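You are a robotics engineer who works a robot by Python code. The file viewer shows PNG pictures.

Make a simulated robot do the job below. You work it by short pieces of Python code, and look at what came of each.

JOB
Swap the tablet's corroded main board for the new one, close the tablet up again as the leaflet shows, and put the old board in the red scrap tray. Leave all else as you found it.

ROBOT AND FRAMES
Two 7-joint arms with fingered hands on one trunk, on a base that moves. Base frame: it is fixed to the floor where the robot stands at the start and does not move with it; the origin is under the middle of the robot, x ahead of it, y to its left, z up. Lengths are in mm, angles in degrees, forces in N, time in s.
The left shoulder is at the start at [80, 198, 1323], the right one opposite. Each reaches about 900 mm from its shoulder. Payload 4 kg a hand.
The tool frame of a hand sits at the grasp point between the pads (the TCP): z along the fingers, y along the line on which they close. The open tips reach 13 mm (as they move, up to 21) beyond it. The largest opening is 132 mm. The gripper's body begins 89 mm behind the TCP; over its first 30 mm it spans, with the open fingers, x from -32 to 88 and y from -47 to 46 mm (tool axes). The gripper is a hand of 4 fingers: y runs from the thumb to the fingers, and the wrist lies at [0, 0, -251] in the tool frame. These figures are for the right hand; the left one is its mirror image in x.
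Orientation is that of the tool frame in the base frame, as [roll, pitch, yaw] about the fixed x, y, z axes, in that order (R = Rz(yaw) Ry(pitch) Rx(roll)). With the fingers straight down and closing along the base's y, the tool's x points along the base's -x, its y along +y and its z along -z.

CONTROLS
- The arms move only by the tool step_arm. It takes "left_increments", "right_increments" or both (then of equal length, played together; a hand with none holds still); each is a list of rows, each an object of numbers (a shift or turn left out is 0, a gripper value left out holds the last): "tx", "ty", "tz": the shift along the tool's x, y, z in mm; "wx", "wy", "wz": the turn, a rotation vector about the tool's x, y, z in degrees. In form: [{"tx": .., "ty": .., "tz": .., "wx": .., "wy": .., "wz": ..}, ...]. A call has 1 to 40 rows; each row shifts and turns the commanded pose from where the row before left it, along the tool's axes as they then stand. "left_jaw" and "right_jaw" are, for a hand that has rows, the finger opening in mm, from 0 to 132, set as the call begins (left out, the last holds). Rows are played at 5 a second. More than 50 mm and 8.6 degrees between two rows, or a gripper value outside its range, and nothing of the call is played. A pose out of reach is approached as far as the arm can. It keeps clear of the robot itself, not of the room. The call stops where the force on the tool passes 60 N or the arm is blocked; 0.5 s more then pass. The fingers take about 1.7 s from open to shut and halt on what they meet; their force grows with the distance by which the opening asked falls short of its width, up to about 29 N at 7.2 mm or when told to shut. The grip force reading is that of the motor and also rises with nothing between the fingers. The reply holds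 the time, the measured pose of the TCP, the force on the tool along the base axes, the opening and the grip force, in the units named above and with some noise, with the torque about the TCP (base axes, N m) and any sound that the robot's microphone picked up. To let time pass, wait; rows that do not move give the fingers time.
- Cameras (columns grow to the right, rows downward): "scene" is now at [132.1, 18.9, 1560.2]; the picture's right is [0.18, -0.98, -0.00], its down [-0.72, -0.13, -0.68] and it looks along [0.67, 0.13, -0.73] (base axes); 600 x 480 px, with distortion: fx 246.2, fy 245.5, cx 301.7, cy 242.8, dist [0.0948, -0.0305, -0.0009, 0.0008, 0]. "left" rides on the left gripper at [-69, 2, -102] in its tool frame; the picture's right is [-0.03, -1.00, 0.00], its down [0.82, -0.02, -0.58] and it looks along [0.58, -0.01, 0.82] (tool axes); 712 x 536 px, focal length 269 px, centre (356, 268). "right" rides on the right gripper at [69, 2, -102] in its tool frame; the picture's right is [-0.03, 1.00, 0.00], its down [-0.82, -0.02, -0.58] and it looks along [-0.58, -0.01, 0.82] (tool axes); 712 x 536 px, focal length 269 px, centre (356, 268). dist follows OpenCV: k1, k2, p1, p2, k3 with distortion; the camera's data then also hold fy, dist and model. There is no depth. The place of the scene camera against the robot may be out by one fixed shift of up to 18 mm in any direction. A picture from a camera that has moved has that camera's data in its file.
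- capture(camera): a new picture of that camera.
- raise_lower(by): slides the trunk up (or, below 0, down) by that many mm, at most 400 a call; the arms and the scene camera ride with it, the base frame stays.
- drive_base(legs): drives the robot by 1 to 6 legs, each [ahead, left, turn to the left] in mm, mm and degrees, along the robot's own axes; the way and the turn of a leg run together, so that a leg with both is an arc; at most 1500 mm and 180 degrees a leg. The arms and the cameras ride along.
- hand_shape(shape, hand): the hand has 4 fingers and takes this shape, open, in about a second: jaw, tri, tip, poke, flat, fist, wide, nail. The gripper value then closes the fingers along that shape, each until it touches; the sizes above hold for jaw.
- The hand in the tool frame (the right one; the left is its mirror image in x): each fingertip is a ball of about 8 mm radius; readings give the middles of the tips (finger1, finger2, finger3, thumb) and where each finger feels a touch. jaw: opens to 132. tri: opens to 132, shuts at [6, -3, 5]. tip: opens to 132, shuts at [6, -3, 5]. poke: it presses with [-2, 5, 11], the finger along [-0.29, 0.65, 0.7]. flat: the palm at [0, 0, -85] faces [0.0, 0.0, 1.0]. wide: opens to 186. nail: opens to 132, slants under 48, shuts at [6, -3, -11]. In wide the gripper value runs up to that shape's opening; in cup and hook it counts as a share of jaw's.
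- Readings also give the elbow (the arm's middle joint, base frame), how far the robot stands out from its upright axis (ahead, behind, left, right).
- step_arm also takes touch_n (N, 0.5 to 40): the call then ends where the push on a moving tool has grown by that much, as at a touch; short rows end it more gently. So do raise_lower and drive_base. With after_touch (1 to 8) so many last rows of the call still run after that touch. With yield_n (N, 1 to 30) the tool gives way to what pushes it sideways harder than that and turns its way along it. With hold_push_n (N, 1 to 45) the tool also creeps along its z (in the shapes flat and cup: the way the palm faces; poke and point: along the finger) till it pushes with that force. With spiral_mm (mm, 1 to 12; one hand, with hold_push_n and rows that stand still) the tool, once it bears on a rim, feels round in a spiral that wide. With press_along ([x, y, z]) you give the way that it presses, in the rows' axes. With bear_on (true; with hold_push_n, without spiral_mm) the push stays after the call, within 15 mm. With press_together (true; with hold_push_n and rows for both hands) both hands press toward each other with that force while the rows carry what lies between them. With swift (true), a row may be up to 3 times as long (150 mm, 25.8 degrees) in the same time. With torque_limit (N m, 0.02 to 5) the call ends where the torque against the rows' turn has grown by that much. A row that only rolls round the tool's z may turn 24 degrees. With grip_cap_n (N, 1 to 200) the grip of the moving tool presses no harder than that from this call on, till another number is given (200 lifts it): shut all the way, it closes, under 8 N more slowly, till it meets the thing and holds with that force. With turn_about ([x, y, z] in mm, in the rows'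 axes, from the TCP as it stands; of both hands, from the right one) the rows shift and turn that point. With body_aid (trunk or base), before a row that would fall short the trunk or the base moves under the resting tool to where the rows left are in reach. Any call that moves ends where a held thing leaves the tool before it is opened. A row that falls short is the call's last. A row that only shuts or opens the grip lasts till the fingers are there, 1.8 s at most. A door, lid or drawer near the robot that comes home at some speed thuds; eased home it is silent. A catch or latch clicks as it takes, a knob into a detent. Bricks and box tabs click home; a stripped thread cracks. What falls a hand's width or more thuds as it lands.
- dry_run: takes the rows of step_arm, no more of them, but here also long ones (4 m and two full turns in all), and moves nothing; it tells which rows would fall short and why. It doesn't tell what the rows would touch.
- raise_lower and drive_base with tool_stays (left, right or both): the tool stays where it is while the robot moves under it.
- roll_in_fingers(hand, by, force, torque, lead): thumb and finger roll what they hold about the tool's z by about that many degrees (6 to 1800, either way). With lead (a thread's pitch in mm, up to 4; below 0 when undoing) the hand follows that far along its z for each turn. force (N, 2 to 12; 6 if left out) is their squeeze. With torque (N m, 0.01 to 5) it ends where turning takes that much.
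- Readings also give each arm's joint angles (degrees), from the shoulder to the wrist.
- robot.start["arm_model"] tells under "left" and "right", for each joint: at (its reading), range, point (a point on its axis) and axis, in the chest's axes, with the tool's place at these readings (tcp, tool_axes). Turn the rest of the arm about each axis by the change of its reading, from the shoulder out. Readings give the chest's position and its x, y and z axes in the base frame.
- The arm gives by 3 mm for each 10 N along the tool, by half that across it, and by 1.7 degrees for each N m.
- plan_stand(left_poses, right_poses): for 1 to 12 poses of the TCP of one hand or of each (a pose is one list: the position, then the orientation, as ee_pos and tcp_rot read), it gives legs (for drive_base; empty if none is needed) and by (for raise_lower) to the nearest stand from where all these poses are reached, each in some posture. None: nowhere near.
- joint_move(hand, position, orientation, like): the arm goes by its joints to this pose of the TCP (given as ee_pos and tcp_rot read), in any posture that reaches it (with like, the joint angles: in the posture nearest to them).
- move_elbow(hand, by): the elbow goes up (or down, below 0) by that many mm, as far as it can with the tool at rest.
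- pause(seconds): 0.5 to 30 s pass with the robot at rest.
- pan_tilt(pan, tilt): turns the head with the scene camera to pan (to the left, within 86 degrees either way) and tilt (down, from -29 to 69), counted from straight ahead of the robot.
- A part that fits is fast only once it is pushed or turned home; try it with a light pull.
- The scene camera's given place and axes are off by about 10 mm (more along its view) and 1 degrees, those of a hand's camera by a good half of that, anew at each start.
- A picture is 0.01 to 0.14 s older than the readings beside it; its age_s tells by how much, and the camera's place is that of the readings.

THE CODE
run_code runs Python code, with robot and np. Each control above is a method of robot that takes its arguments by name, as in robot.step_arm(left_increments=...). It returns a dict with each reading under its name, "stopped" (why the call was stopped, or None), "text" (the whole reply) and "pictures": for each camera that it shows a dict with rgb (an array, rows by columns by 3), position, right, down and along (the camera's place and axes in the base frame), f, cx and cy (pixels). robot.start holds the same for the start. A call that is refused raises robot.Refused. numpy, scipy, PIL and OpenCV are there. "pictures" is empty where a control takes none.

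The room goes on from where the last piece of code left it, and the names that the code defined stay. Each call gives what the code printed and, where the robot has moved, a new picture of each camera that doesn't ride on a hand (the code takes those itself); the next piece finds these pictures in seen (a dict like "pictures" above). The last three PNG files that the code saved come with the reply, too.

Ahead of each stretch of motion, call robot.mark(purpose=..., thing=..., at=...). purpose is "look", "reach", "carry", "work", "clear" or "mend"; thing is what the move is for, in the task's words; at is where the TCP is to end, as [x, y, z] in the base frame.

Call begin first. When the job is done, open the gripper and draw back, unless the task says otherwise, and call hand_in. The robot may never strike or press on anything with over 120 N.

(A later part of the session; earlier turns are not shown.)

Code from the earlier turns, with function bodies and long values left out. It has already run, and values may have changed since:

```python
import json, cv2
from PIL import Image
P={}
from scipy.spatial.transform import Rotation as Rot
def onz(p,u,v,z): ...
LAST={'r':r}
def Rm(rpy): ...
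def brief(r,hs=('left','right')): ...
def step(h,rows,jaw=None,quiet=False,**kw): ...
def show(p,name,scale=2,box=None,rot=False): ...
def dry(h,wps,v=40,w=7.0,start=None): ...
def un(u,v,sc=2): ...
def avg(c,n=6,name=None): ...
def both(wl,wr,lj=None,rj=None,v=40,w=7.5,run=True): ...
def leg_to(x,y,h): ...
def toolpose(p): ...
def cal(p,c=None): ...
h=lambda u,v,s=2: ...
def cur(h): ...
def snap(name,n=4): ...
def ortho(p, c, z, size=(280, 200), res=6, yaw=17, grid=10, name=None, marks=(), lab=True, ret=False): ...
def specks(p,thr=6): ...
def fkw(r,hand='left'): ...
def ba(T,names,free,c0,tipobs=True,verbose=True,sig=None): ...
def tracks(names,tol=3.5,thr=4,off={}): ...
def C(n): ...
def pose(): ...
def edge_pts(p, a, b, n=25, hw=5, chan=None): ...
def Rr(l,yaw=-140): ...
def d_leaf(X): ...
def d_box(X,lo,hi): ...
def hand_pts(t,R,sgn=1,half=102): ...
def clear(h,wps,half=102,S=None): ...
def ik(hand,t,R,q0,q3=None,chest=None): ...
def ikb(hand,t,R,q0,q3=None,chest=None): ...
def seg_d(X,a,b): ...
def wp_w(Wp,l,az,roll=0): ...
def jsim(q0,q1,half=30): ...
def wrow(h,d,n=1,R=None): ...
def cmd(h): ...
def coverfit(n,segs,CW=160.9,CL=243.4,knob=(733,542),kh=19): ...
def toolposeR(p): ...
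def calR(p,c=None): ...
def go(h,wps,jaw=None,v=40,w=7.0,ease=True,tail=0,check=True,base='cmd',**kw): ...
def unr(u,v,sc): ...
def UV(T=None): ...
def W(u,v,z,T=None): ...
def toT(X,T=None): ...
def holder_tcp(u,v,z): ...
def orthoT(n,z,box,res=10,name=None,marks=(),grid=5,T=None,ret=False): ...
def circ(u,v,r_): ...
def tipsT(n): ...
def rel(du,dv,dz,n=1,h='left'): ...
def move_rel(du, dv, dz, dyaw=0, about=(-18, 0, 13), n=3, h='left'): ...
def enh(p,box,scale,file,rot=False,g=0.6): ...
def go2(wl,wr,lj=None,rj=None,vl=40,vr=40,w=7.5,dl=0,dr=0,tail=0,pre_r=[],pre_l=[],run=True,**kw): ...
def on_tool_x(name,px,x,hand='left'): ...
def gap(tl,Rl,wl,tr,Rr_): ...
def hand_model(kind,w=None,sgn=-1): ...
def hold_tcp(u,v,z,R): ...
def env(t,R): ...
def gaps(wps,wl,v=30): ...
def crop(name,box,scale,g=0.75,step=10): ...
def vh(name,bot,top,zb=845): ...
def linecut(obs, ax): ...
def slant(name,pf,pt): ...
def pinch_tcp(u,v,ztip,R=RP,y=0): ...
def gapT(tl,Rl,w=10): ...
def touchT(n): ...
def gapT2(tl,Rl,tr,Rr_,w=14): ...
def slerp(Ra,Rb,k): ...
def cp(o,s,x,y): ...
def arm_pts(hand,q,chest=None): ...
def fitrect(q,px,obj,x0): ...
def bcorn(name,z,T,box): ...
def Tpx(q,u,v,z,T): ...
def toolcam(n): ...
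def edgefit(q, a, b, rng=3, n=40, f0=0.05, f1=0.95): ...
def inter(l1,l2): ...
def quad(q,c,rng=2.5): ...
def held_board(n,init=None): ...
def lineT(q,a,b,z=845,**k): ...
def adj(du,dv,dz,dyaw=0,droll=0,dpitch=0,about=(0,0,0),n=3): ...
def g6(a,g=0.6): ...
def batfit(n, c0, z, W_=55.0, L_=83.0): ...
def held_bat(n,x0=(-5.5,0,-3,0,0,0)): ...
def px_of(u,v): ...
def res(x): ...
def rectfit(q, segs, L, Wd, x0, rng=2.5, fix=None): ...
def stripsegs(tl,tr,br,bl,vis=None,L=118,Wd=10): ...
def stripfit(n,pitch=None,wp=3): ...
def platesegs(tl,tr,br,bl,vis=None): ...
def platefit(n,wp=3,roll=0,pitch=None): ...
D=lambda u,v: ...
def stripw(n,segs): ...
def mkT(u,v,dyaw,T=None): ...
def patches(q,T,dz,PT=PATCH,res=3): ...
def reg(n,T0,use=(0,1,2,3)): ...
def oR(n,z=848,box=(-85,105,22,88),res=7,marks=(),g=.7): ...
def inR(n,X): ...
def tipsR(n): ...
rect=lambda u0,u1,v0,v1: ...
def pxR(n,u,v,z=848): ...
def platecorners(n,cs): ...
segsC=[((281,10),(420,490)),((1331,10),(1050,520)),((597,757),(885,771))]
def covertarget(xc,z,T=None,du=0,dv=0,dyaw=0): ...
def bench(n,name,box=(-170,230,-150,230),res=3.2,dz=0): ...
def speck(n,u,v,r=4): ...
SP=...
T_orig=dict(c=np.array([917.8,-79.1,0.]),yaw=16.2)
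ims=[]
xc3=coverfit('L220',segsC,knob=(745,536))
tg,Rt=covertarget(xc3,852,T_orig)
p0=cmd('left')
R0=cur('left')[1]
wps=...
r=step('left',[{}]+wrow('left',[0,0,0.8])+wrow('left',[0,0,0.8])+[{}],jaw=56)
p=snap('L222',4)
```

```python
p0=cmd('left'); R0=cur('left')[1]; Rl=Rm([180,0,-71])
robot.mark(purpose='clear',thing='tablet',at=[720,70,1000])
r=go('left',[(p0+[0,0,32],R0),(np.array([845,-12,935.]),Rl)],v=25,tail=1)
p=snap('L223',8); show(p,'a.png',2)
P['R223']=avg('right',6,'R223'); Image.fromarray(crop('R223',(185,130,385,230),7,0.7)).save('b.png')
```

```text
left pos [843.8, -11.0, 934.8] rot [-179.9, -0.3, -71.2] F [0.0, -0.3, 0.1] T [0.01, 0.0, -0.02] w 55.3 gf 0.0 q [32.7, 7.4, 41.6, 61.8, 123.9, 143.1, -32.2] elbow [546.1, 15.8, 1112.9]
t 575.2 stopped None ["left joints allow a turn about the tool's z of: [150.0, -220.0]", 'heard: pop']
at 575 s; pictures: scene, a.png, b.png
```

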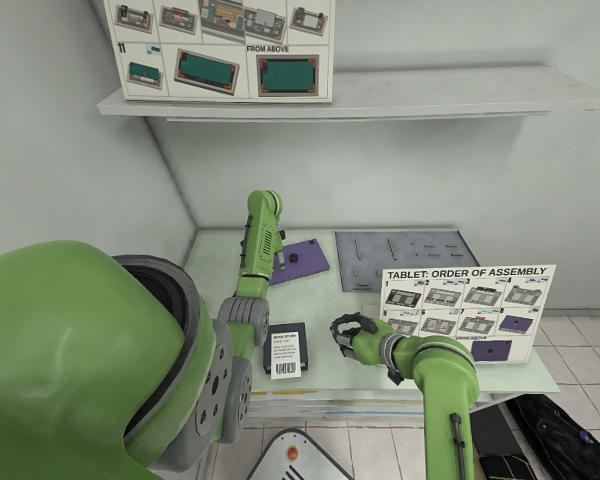

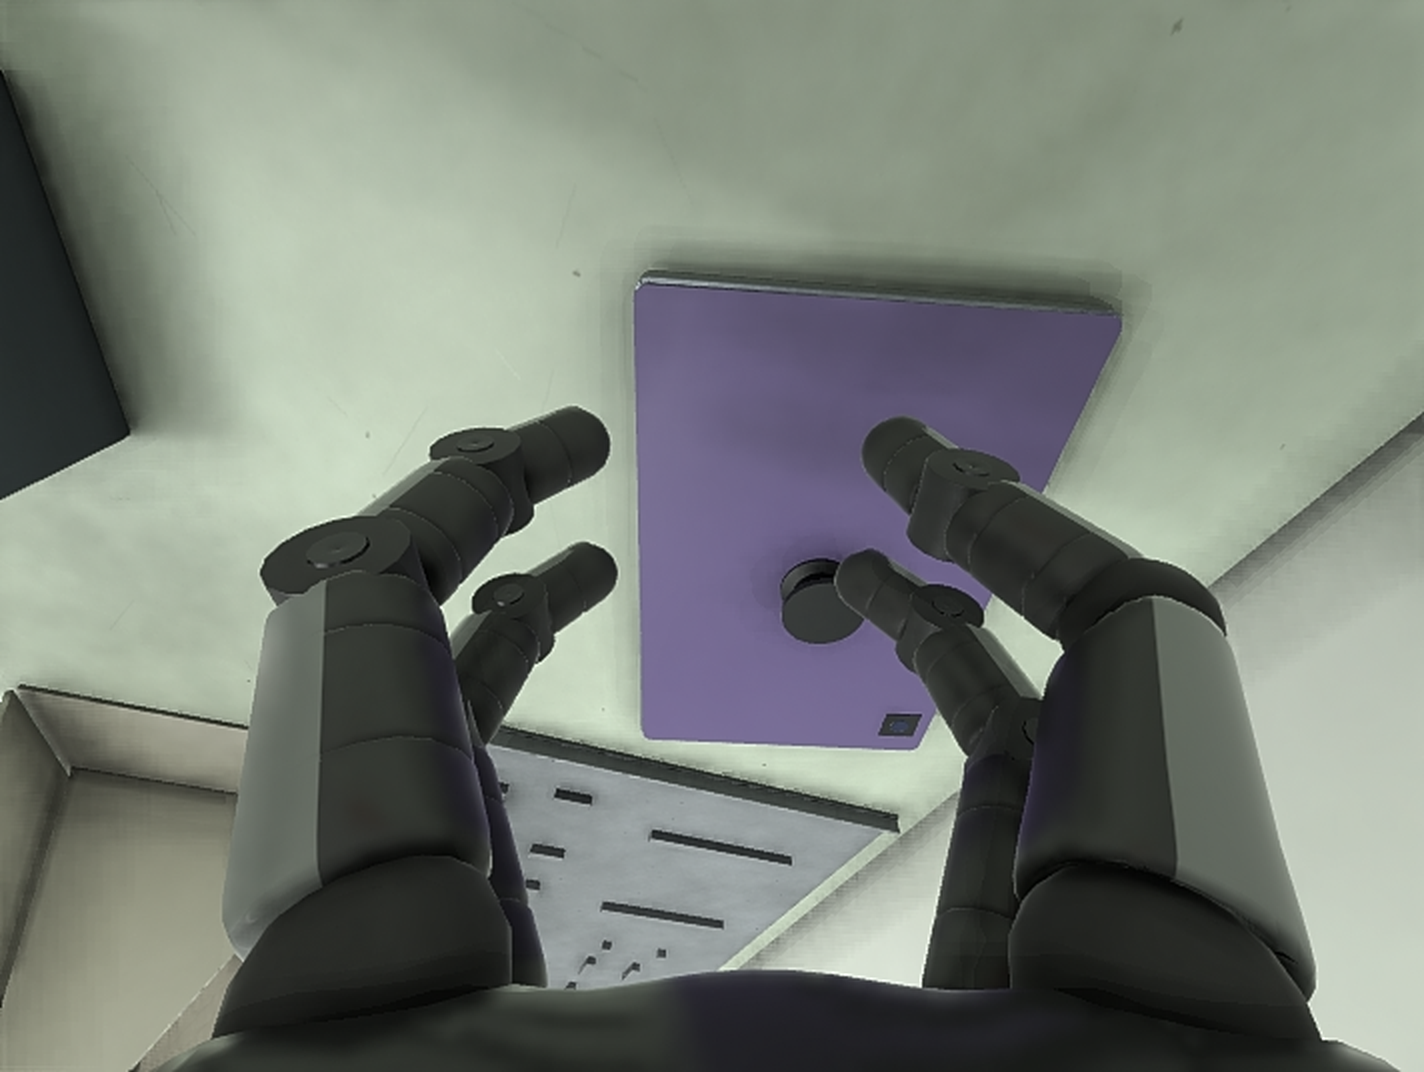

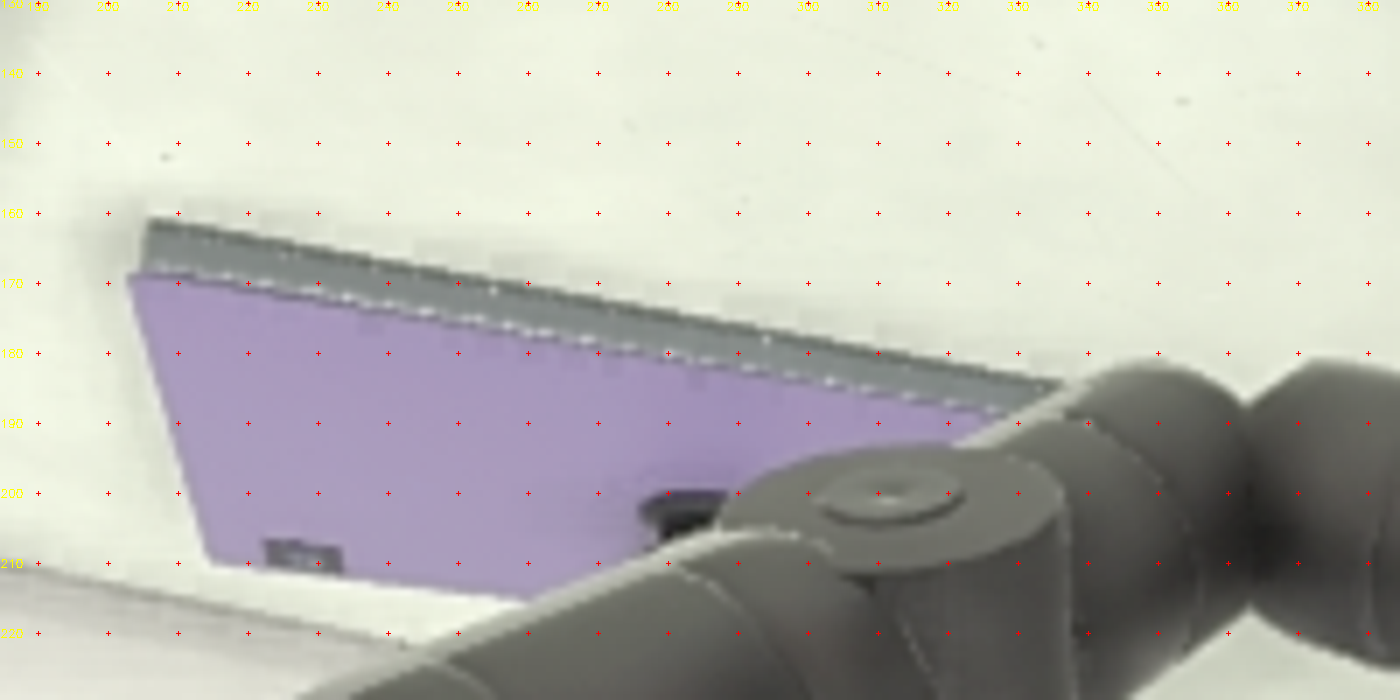

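```python
p=snap('L224',16)
Image.fromarray(np.vstack([crop('L224',(308,126,448,176),10,0.7),crop('L224',(436,126,576,176),10,0.7)])).save('a.png')
Image.fromarray(np.hstack([crop('L224',(305,130,335,260),9,0.7),crop('L224',(305,250,335,380),9,0.7),crop('L224',(515,140,575,270),9,0.7)])).save('b.png')
Image.fromarray(crop('R215',(235,120,425,215),7,0.7)).save('c.png')
```

```text
at 575 s; pictures: a.png, b.png, c.png
```

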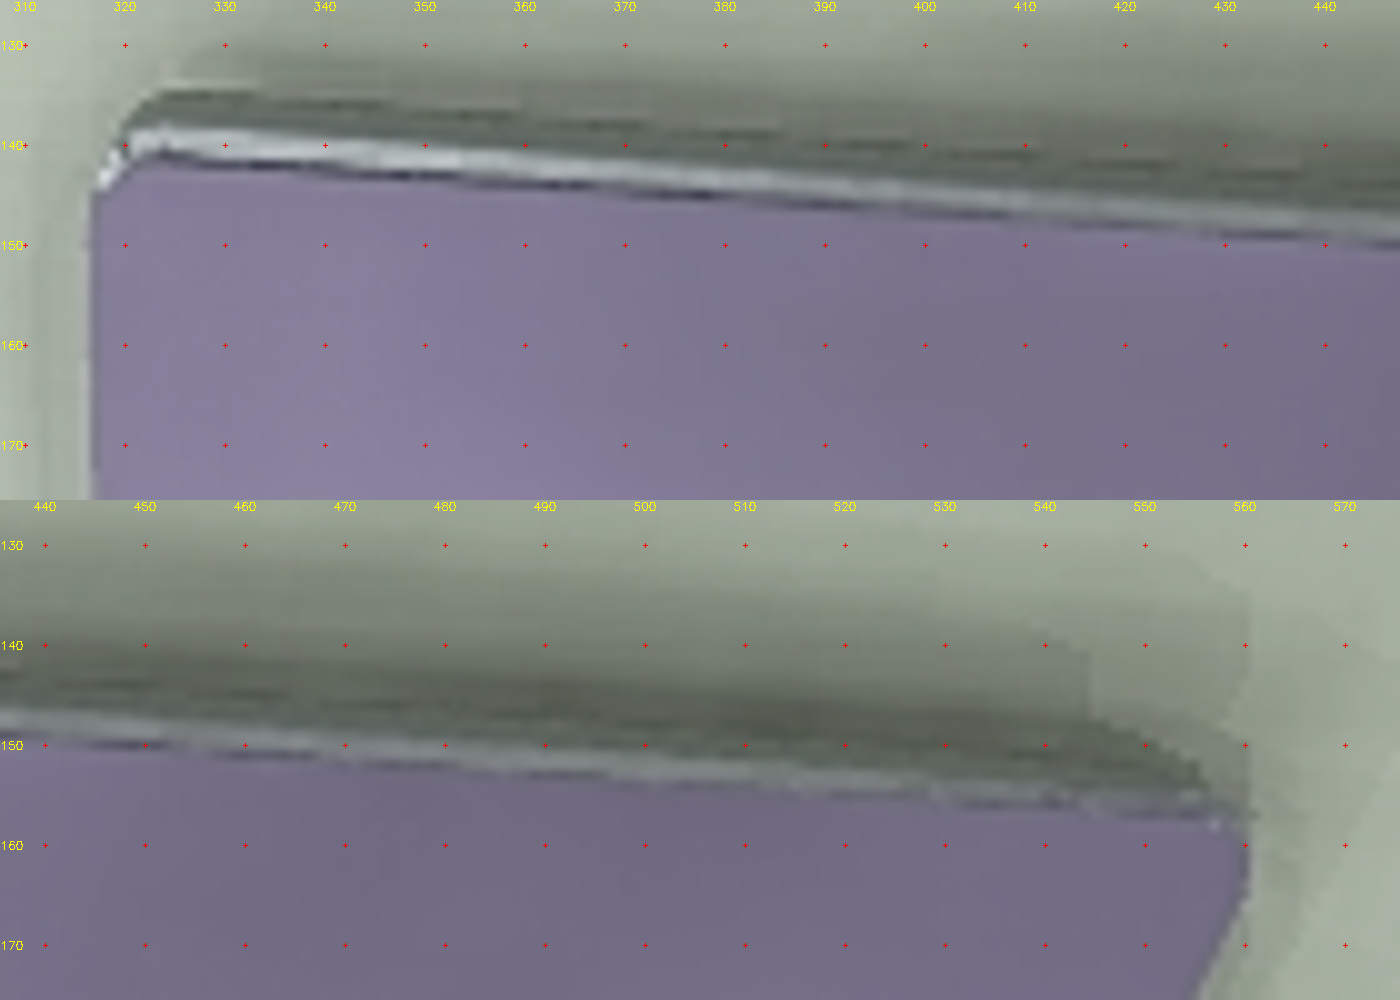

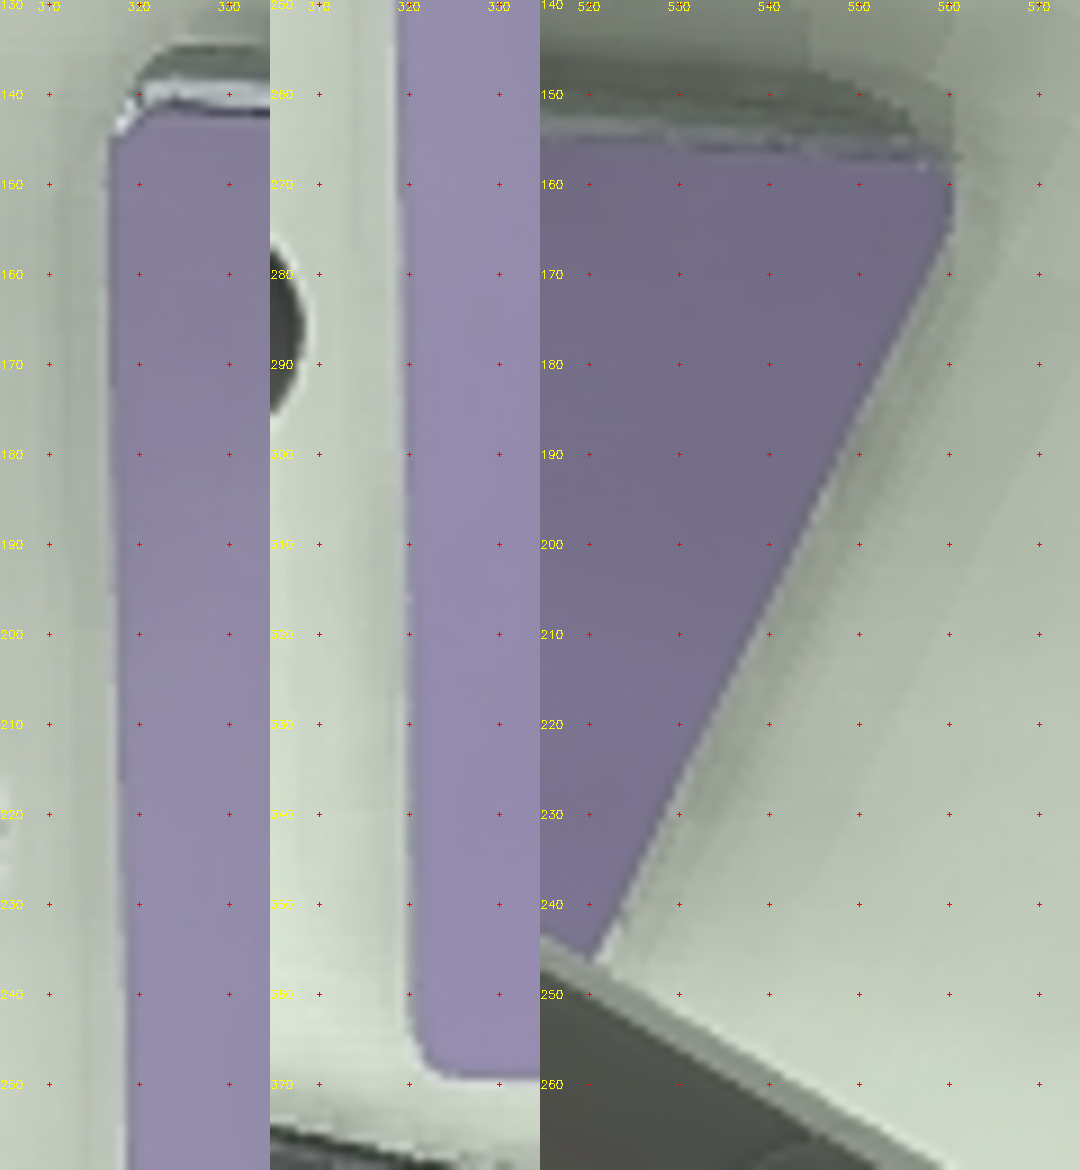

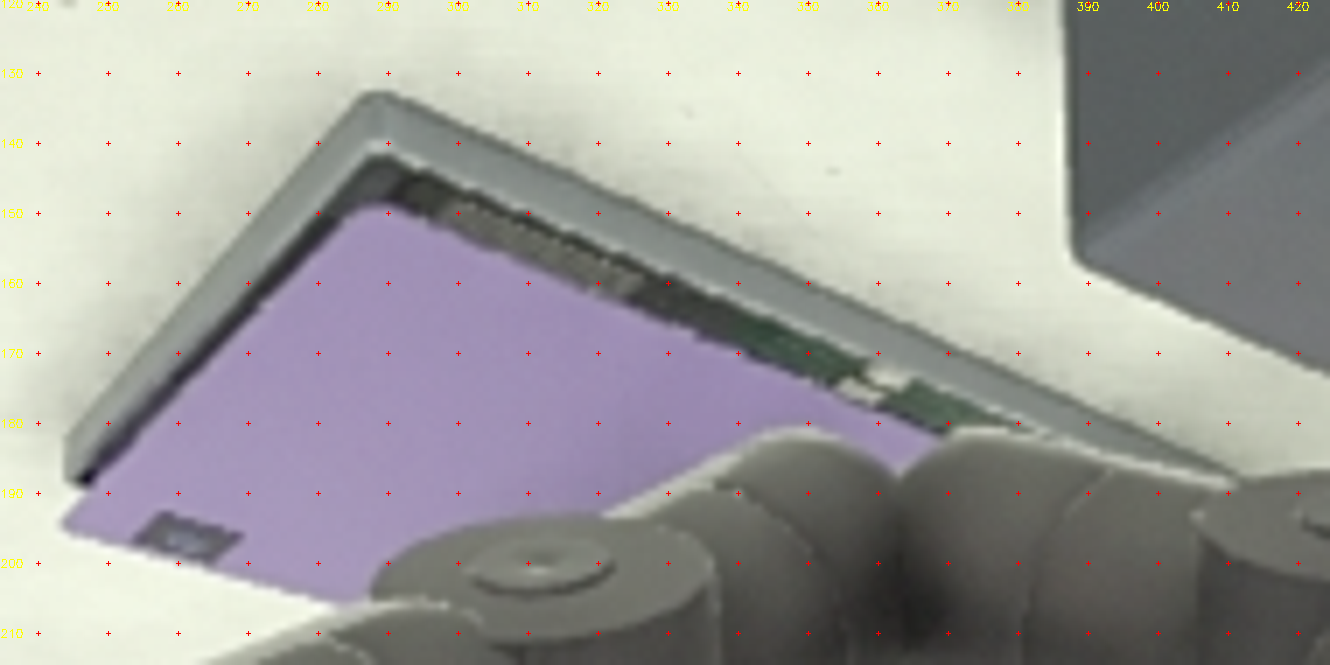

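```python
q=C('L224')
segs=[(D(326,142.5),D(552,156.8),0,-121.7),(D(326,369.3),D(452,374),0,121.7),(D(316.7,150),D(320,360),1,80.45),(D(558,171),D(523,242),1,-80.45)]
x,e=rectfit(q,segs,0,0,[917,-79,852,180,0,-73.8],rng=1.5); print(x,e)
TC=dict(c=np.array([x[0],x[1],0.]),yaw=x[5]+90)
a=ortho(q,TC['c'],x[2],(-132,-108,-88,88),8,TC['yaw'],2,None,[rect(-121.7,121.7,-80.45,80.45)],lab=False)
b=ortho(q,TC['c'],x[2],(-128,128,-88,-72),5.5,TC['yaw'],0,None,[])
Image.fromarray(g6(np.rot90(a),.8)).save('a.png'); Image.fromarray(g6(b,.8)).save('b.png')
# same fit for the tablet as found
show(P['L4'],'c.png',2)
```

```text
[915.4  -79.   851.85 179.91  -0.2  -73.49] 0.11670011737253105
at 575 s; pictures: a.png, b.png, c.png
```

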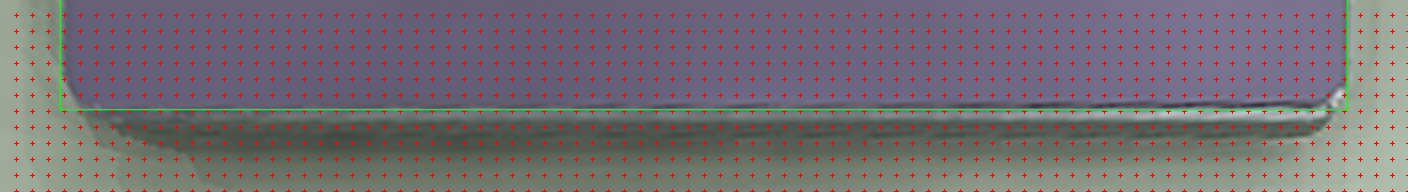

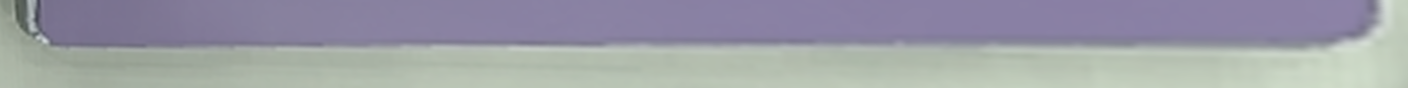

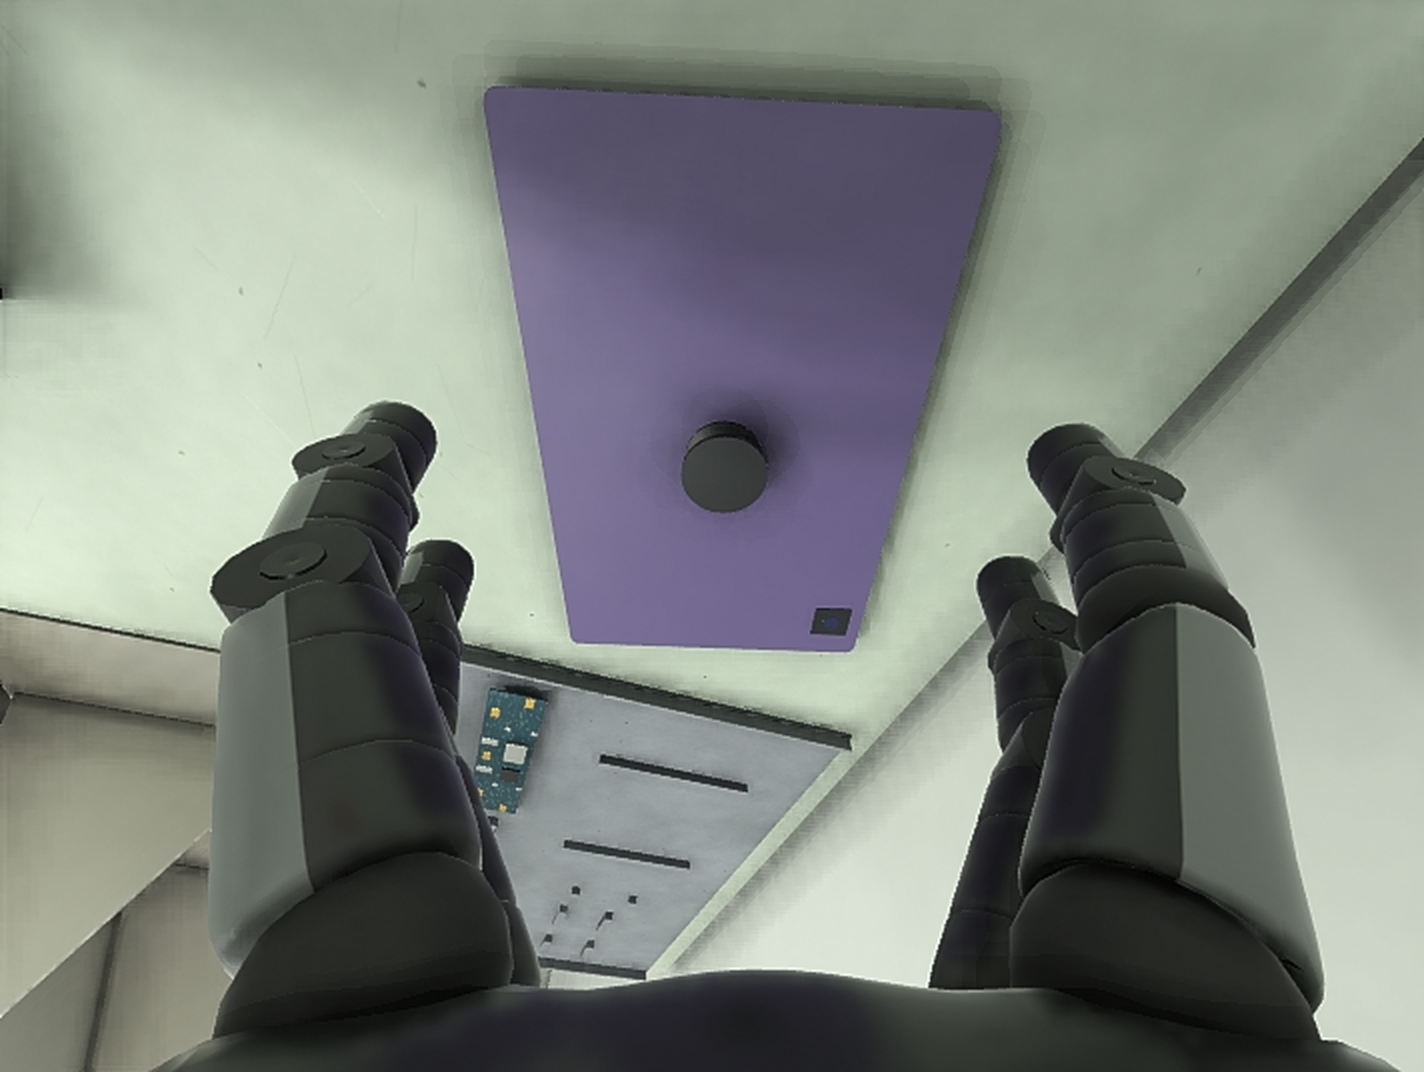

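```python
TF=TC
Rt=Rm([180,0,TC['yaw']-90]); tg=W(-47,0,871)
robot.mark(purpose='mend',thing='back cover',at=W(-47,0,865).round(0).tolist())
r=go('left',[(tg+np.array([-8,4,20.]),Rt),(tg,Rt)],v=22)
r=step('left',rel(0,0,-9,6),touch_n=2.0)
p=snap('L225',8); show(p,'a.png',2); print(p['tips'],r.get('left_touch'))
Image.fromarray(crop('L225',(100,0,700,70),2,0.7,step=50)).save('b.png')
```

```text
left pos [902.2, -33.3, 870.5] rot [-179.9, 0.0, -73.5] F [-0.5, 0.1, 0.0] T [-0.03, -0.03, 0.0] w 55.3 gf 0.0 q [30.8, 27.0, 19.7, 49.8, 139.9, 118.7, -16.7] elbow [592.7, 4.0, 1122.3]
t 576.7 stopped None ["left joints allow a turn about the tool's z of: [160.0, -190.0]"]
left pos [902.8, -32.6, 865.6] rot [-179.8, 0.0, -73.4] F [-0.1, 0.3, 0.3] T [0.0, -0.03, -0.03] w 55.3 gf 0.1 q [30.7, 27.1, 19.1, 49.8, 140.4, 117.7, -15.9] elbow [595.0, 4.7, 1123.1]
t 578.3 stopped stopped in row 5 (left hand): the force on the tool changed by as much as was asked; the commanded pose now lies on the row's line, as far along as the tool got ["left joints allow a turn about the tool's z of: [160.0, -190.0]", 'heard: snap', "stopped in row 5 (left hand): the force on the tool changed by as much as was asked; the commanded pose now lies on the row's line, as far along as the tool got"]
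[[-17.   35.    5.1]
 [ 18.1  36.2   4.6]
 [ 17.8 -35.9   5.1]
 [-19.5 -35.6   5.7]] [None, None, [19.9, -37.2, 14.4], None]
at 578 s; pictures: scene, a.png, b.png
```

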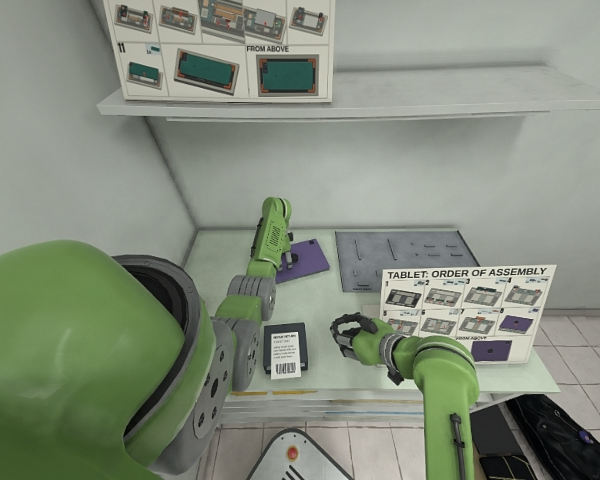

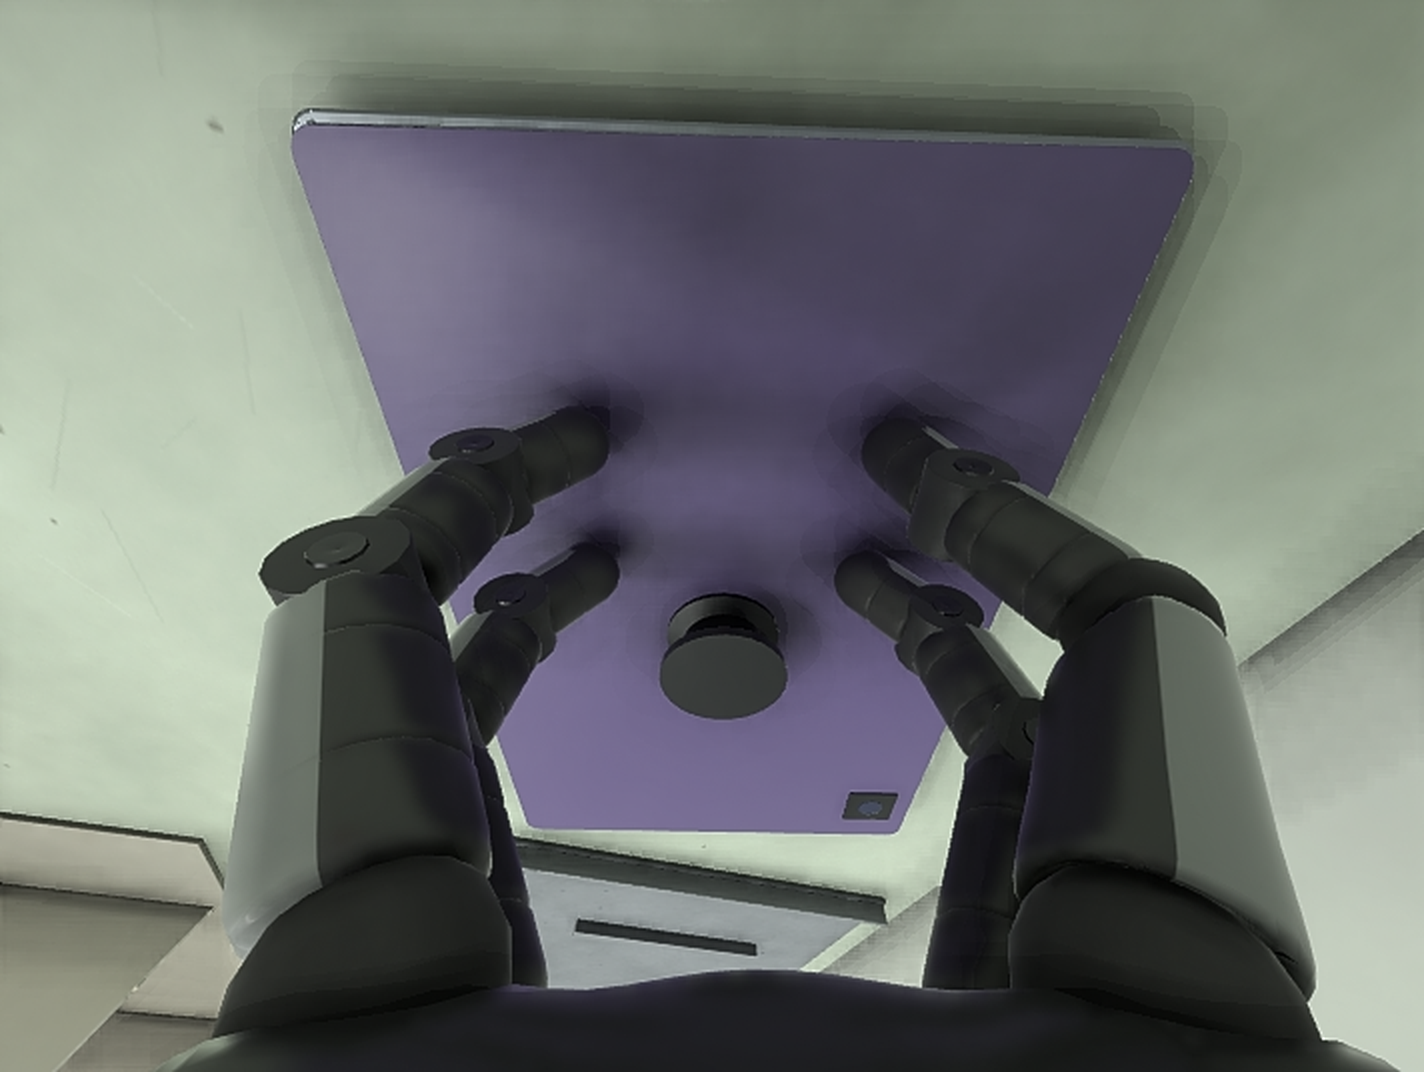

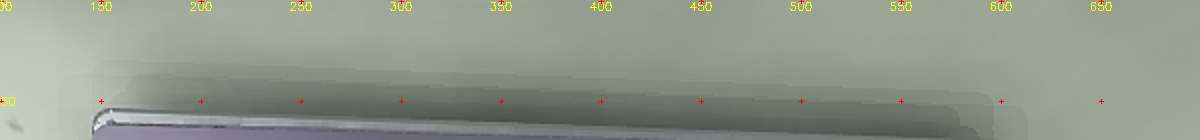

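```python
r=step('left',rel(0,0,5)+[{}]*2)
r=robot.pause(seconds=1.5); LAST['r']=r; brief(r,('left',))
p=snap('L226',8)
Image.fromarray(np.vstack([crop(n,(135,45,255,85),11,0.7) for n in ('L225','L226')])).save('a.png')
Image.fromarray(np.vstack([crop(n,(495,55,615,95),11,0.7) for n in ('L225','L226')])).save('b.png')
```

```text
left pos [900.9, -35.2, 871.3] rot [-179.9, 0.0, -73.5] F [0.6, 0.3, 0.5] T [0.01, 0.0, -0.01] w 55.3 gf 0.0 q [30.6, 26.6, 20.0, 50.2, 139.7, 119.0, -16.6] elbow [592.9, 3.2, 1124.9]
t 578.9 stopped None ["left joints allow a turn about the tool's z of: [160.0, -190.0]"]
left pos [901.0, -35.0, 871.3] rot [-179.9, 0.0, -73.4] F [-0.6, 0.2, -0.3] T [-0.04, -0.01, -0.01] w 55.3 gf 0.0 q [30.7, 26.7, 20.0, 50.1, 139.7, 119.0, -16.6] elbow [592.9, 3.2, 1124.9]
t 580.4 stopped None []
at 580 s; pictures: scene, a.png, b.png
```

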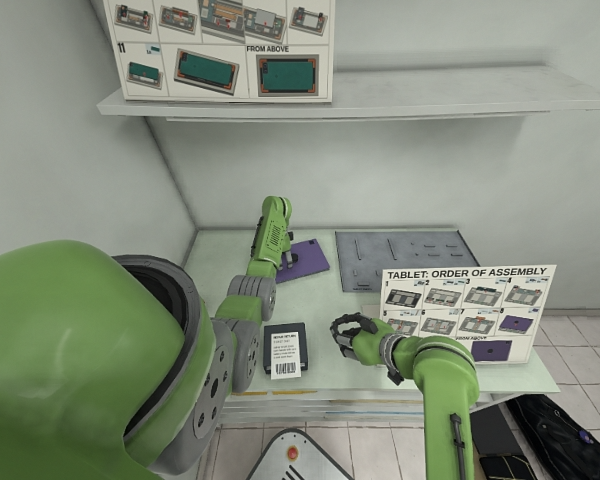

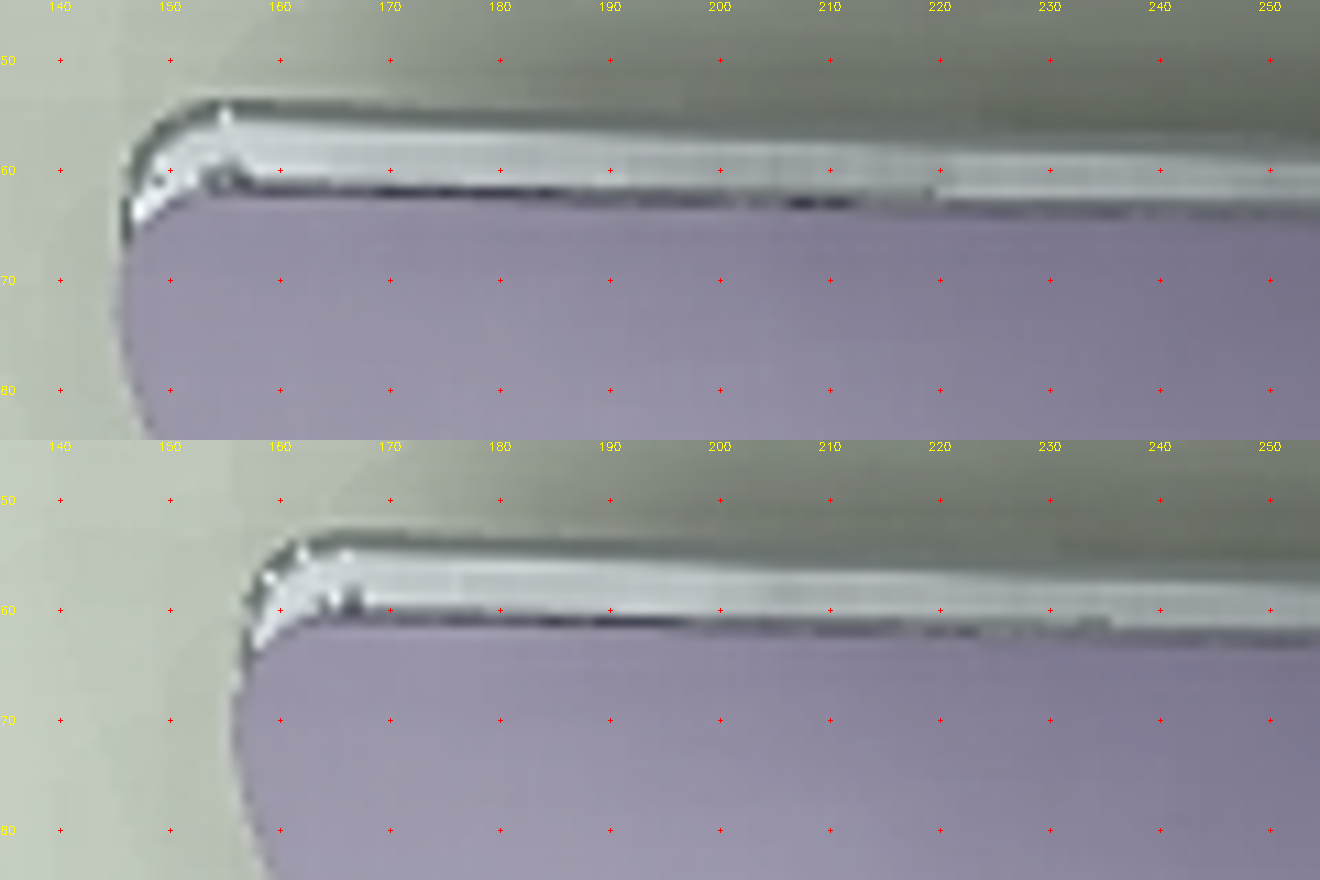

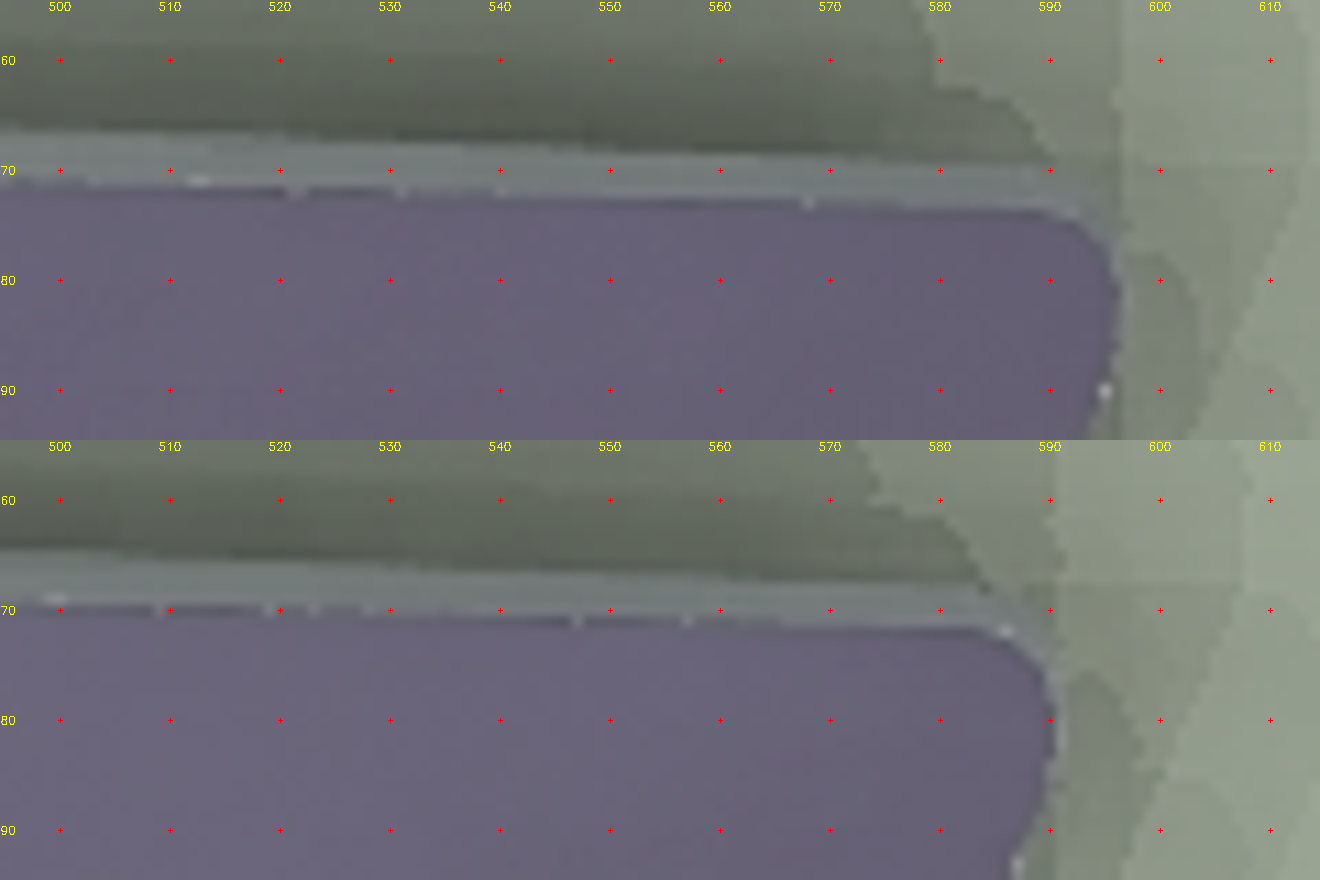

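```python
def rimshow(names,file='a.png'):
    ims=[]
    for n in names:
        q=C(n); t,R=toolpose(P[n]); z=t[2]-14.0 if n!='L226' else t[2]-19.7
        ims.append(np.rot90(ortho(q,TC['c'],z,(-134,-112,-90,90),7.5,TC['yaw'],ret=True)))
    Image.fromarray(g6(np.vstack(ims),.75)).save(file)
r=step('left',rel(0,0,-5.5,2))
r=step('left',[{}]*2,hold_push_n=18)
p=snap('L227',4); F0=np.array(r['left_ft_force'])
r=step('left',rel(-3.0,-0.4,0,4)+[{}]*2,hold_push_n=18)
p=snap('L228',6); U,V=UV(); F=np.array(r['left_ft_force']); print('Fu,Fv',F0@U,F0@V,'->',F@U,F@V, p['tips'])
rimshow(['L225','L227','L228'])
Image.fromarray(np.vstack([crop(n,(95,45,215,85),11,0.7) for n in ('L227','L228')])).save('b.png')
```

```text
left pos [902.0, -35.5, 866.9] rot [-179.9, 0.0, -73.4] F [0.2, 0.6, -1.2] T [0.03, 0.01, 0.0] w 55.3 gf 0.0 q [30.6, 26.8, 19.3, 49.9, 140.3, 118.0, -16.0] elbow [595.1, 2.2, 1123.9]
t 581.2 stopped None ["left joints allow a turn about the tool's z of: [160.0, -190.0]"]
left pos [902.8, -33.7, 866.3] rot [-179.7, -0.3, -73.3] F [0.2, 0.9, 15.3] T [-0.09, 0.14, 0.0] w 55.6 gf 0.1 q [30.7, 27.6, 18.4, 49.3, 141.2, 116.6, -15.3] elbow [596.8, 5.7, 1126.2]
t 581.9 stopped None ["left joints allow a turn about the tool's z of: [160.0, -180.0]"]
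left pos [902.6, -33.4, 866.7] rot [179.9, -0.4, -73.4] F [0.5, -4.1, 18.6] T [-0.19, 0.45, 0.05] w 56.1 gf 0.0 q [31.0, 27.6, 18.6, 49.2, 141.1, 117.1, -15.8] elbow [596.8, 5.7, 1126.2]
t 583.6 stopped None ["left joints allow a turn about the tool's z of: [160.0, -190.0]"]
Fu,Fv -0.8060399966816452 0.44754834794628995 -> 4.073023517622229 -0.6859150274605783 [[-17.9  35.1   4.7]
 [ 18.1  36.2   4.6]
 [ 17.8 -35.9   5.1]
 [-19.1 -36.1   4.9]]
at 584 s; pictures: scene, a.png, b.png
```

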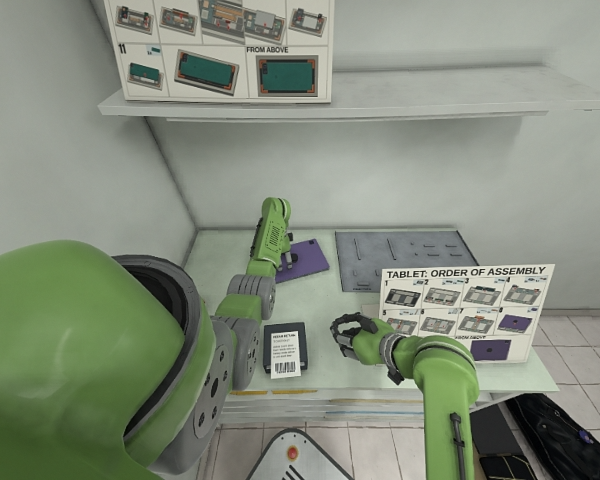

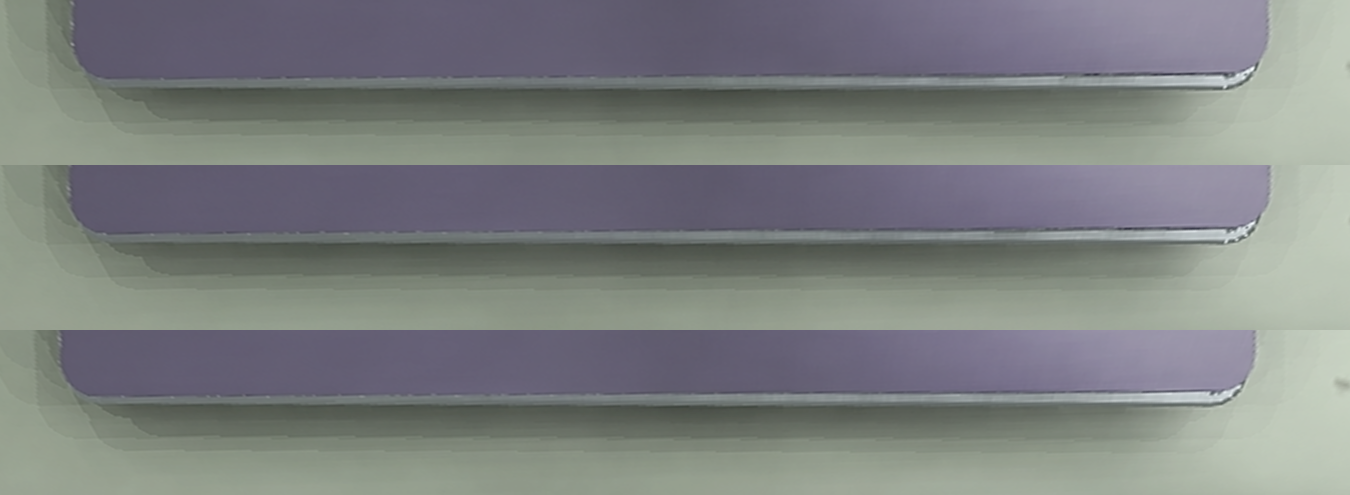

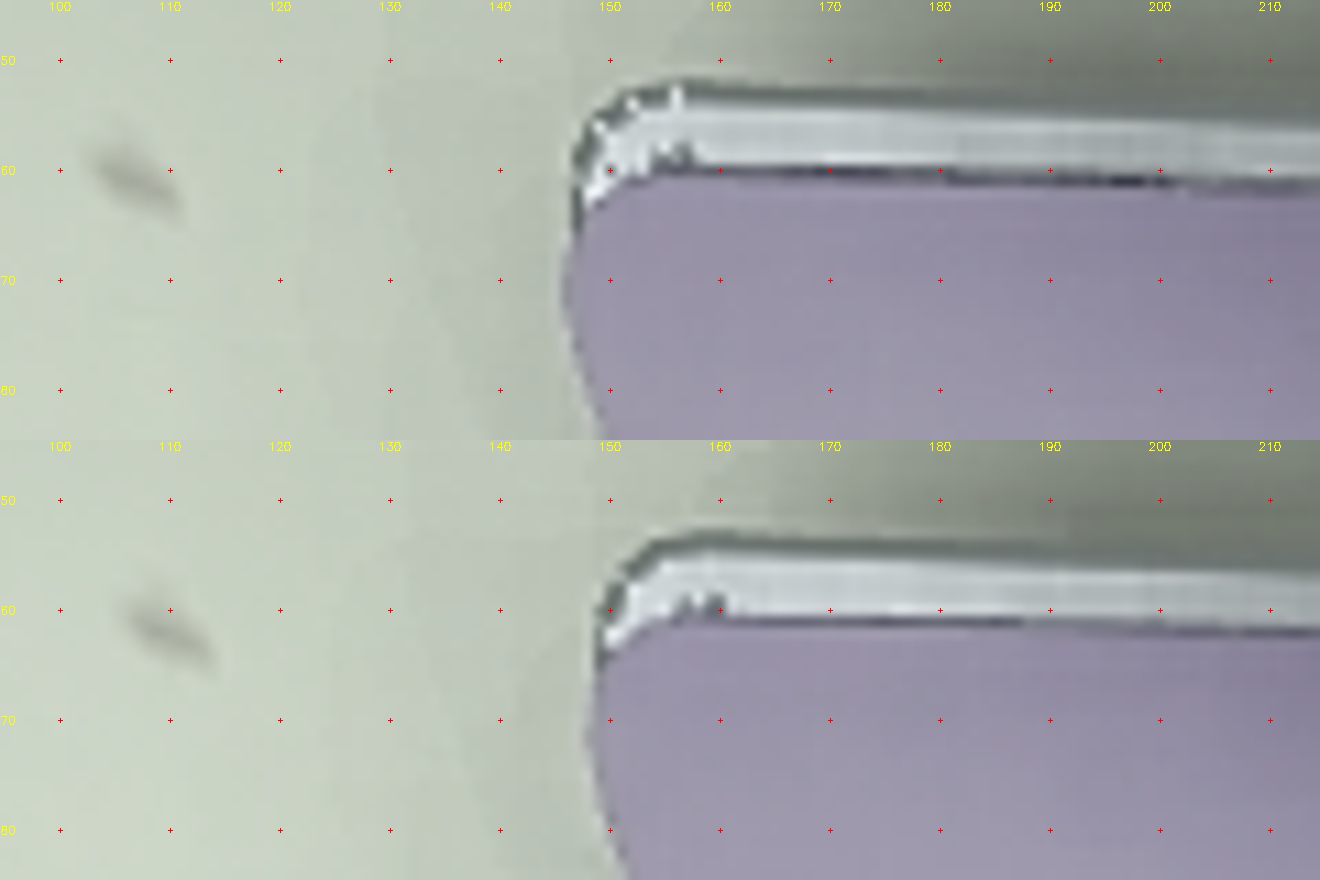

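```python
names=['L228']
for i in range(2):
    r=step('left',rel(-2.2,-0.2,0,3)+[{}]*2,hold_push_n=18)
    n='L%d'%(229+i); p=snap(n,5); names.append(n); F=np.array(r['left_ft_force']); print(n,'Fu,Fv',F@U,F@V)
    if 'heard' in r['text']: break
rimshow(names)
Image.fromarray(np.vstack([crop(n,(95,45,215,85),11,0.7) for n in names])).save('b.png')
```

```text
left pos [900.6, -32.5, 866.9] rot [-179.9, -0.4, -73.2] F [1.3, -7.3, 17.2] T [-0.16, 0.27, 0.11] w 56.3 gf 0.0 q [31.1, 27.4, 18.7, 49.4, 141.2, 117.2, -15.8] elbow [593.6, 5.5, 1122.4]
t 585.1 stopped None ["left joints allow a turn about the tool's z of: [160.0, -190.0]"]
L229 Fu,Fv 7.368428863717557 -0.8284057461980741
left pos [900.9, -32.9, 865.8] rot [-179.9, -0.4, -73.3] F [1.9, -5.2, 18.5] T [-0.17, 0.42, 0.09] w 56.9 gf 0.0 q [31.3, 27.1, 18.8, 49.7, 141.2, 117.3, -16.1] elbow [593.2, 7.8, 1123.7]
t 586.4 stopped None ["left joints allow a turn about the tool's z of: [160.0, -190.0]"]
L230 Fu,Fv 5.525564638333378 0.34370834671232603
at 586 s; pictures: scene, a.png, b.png
```

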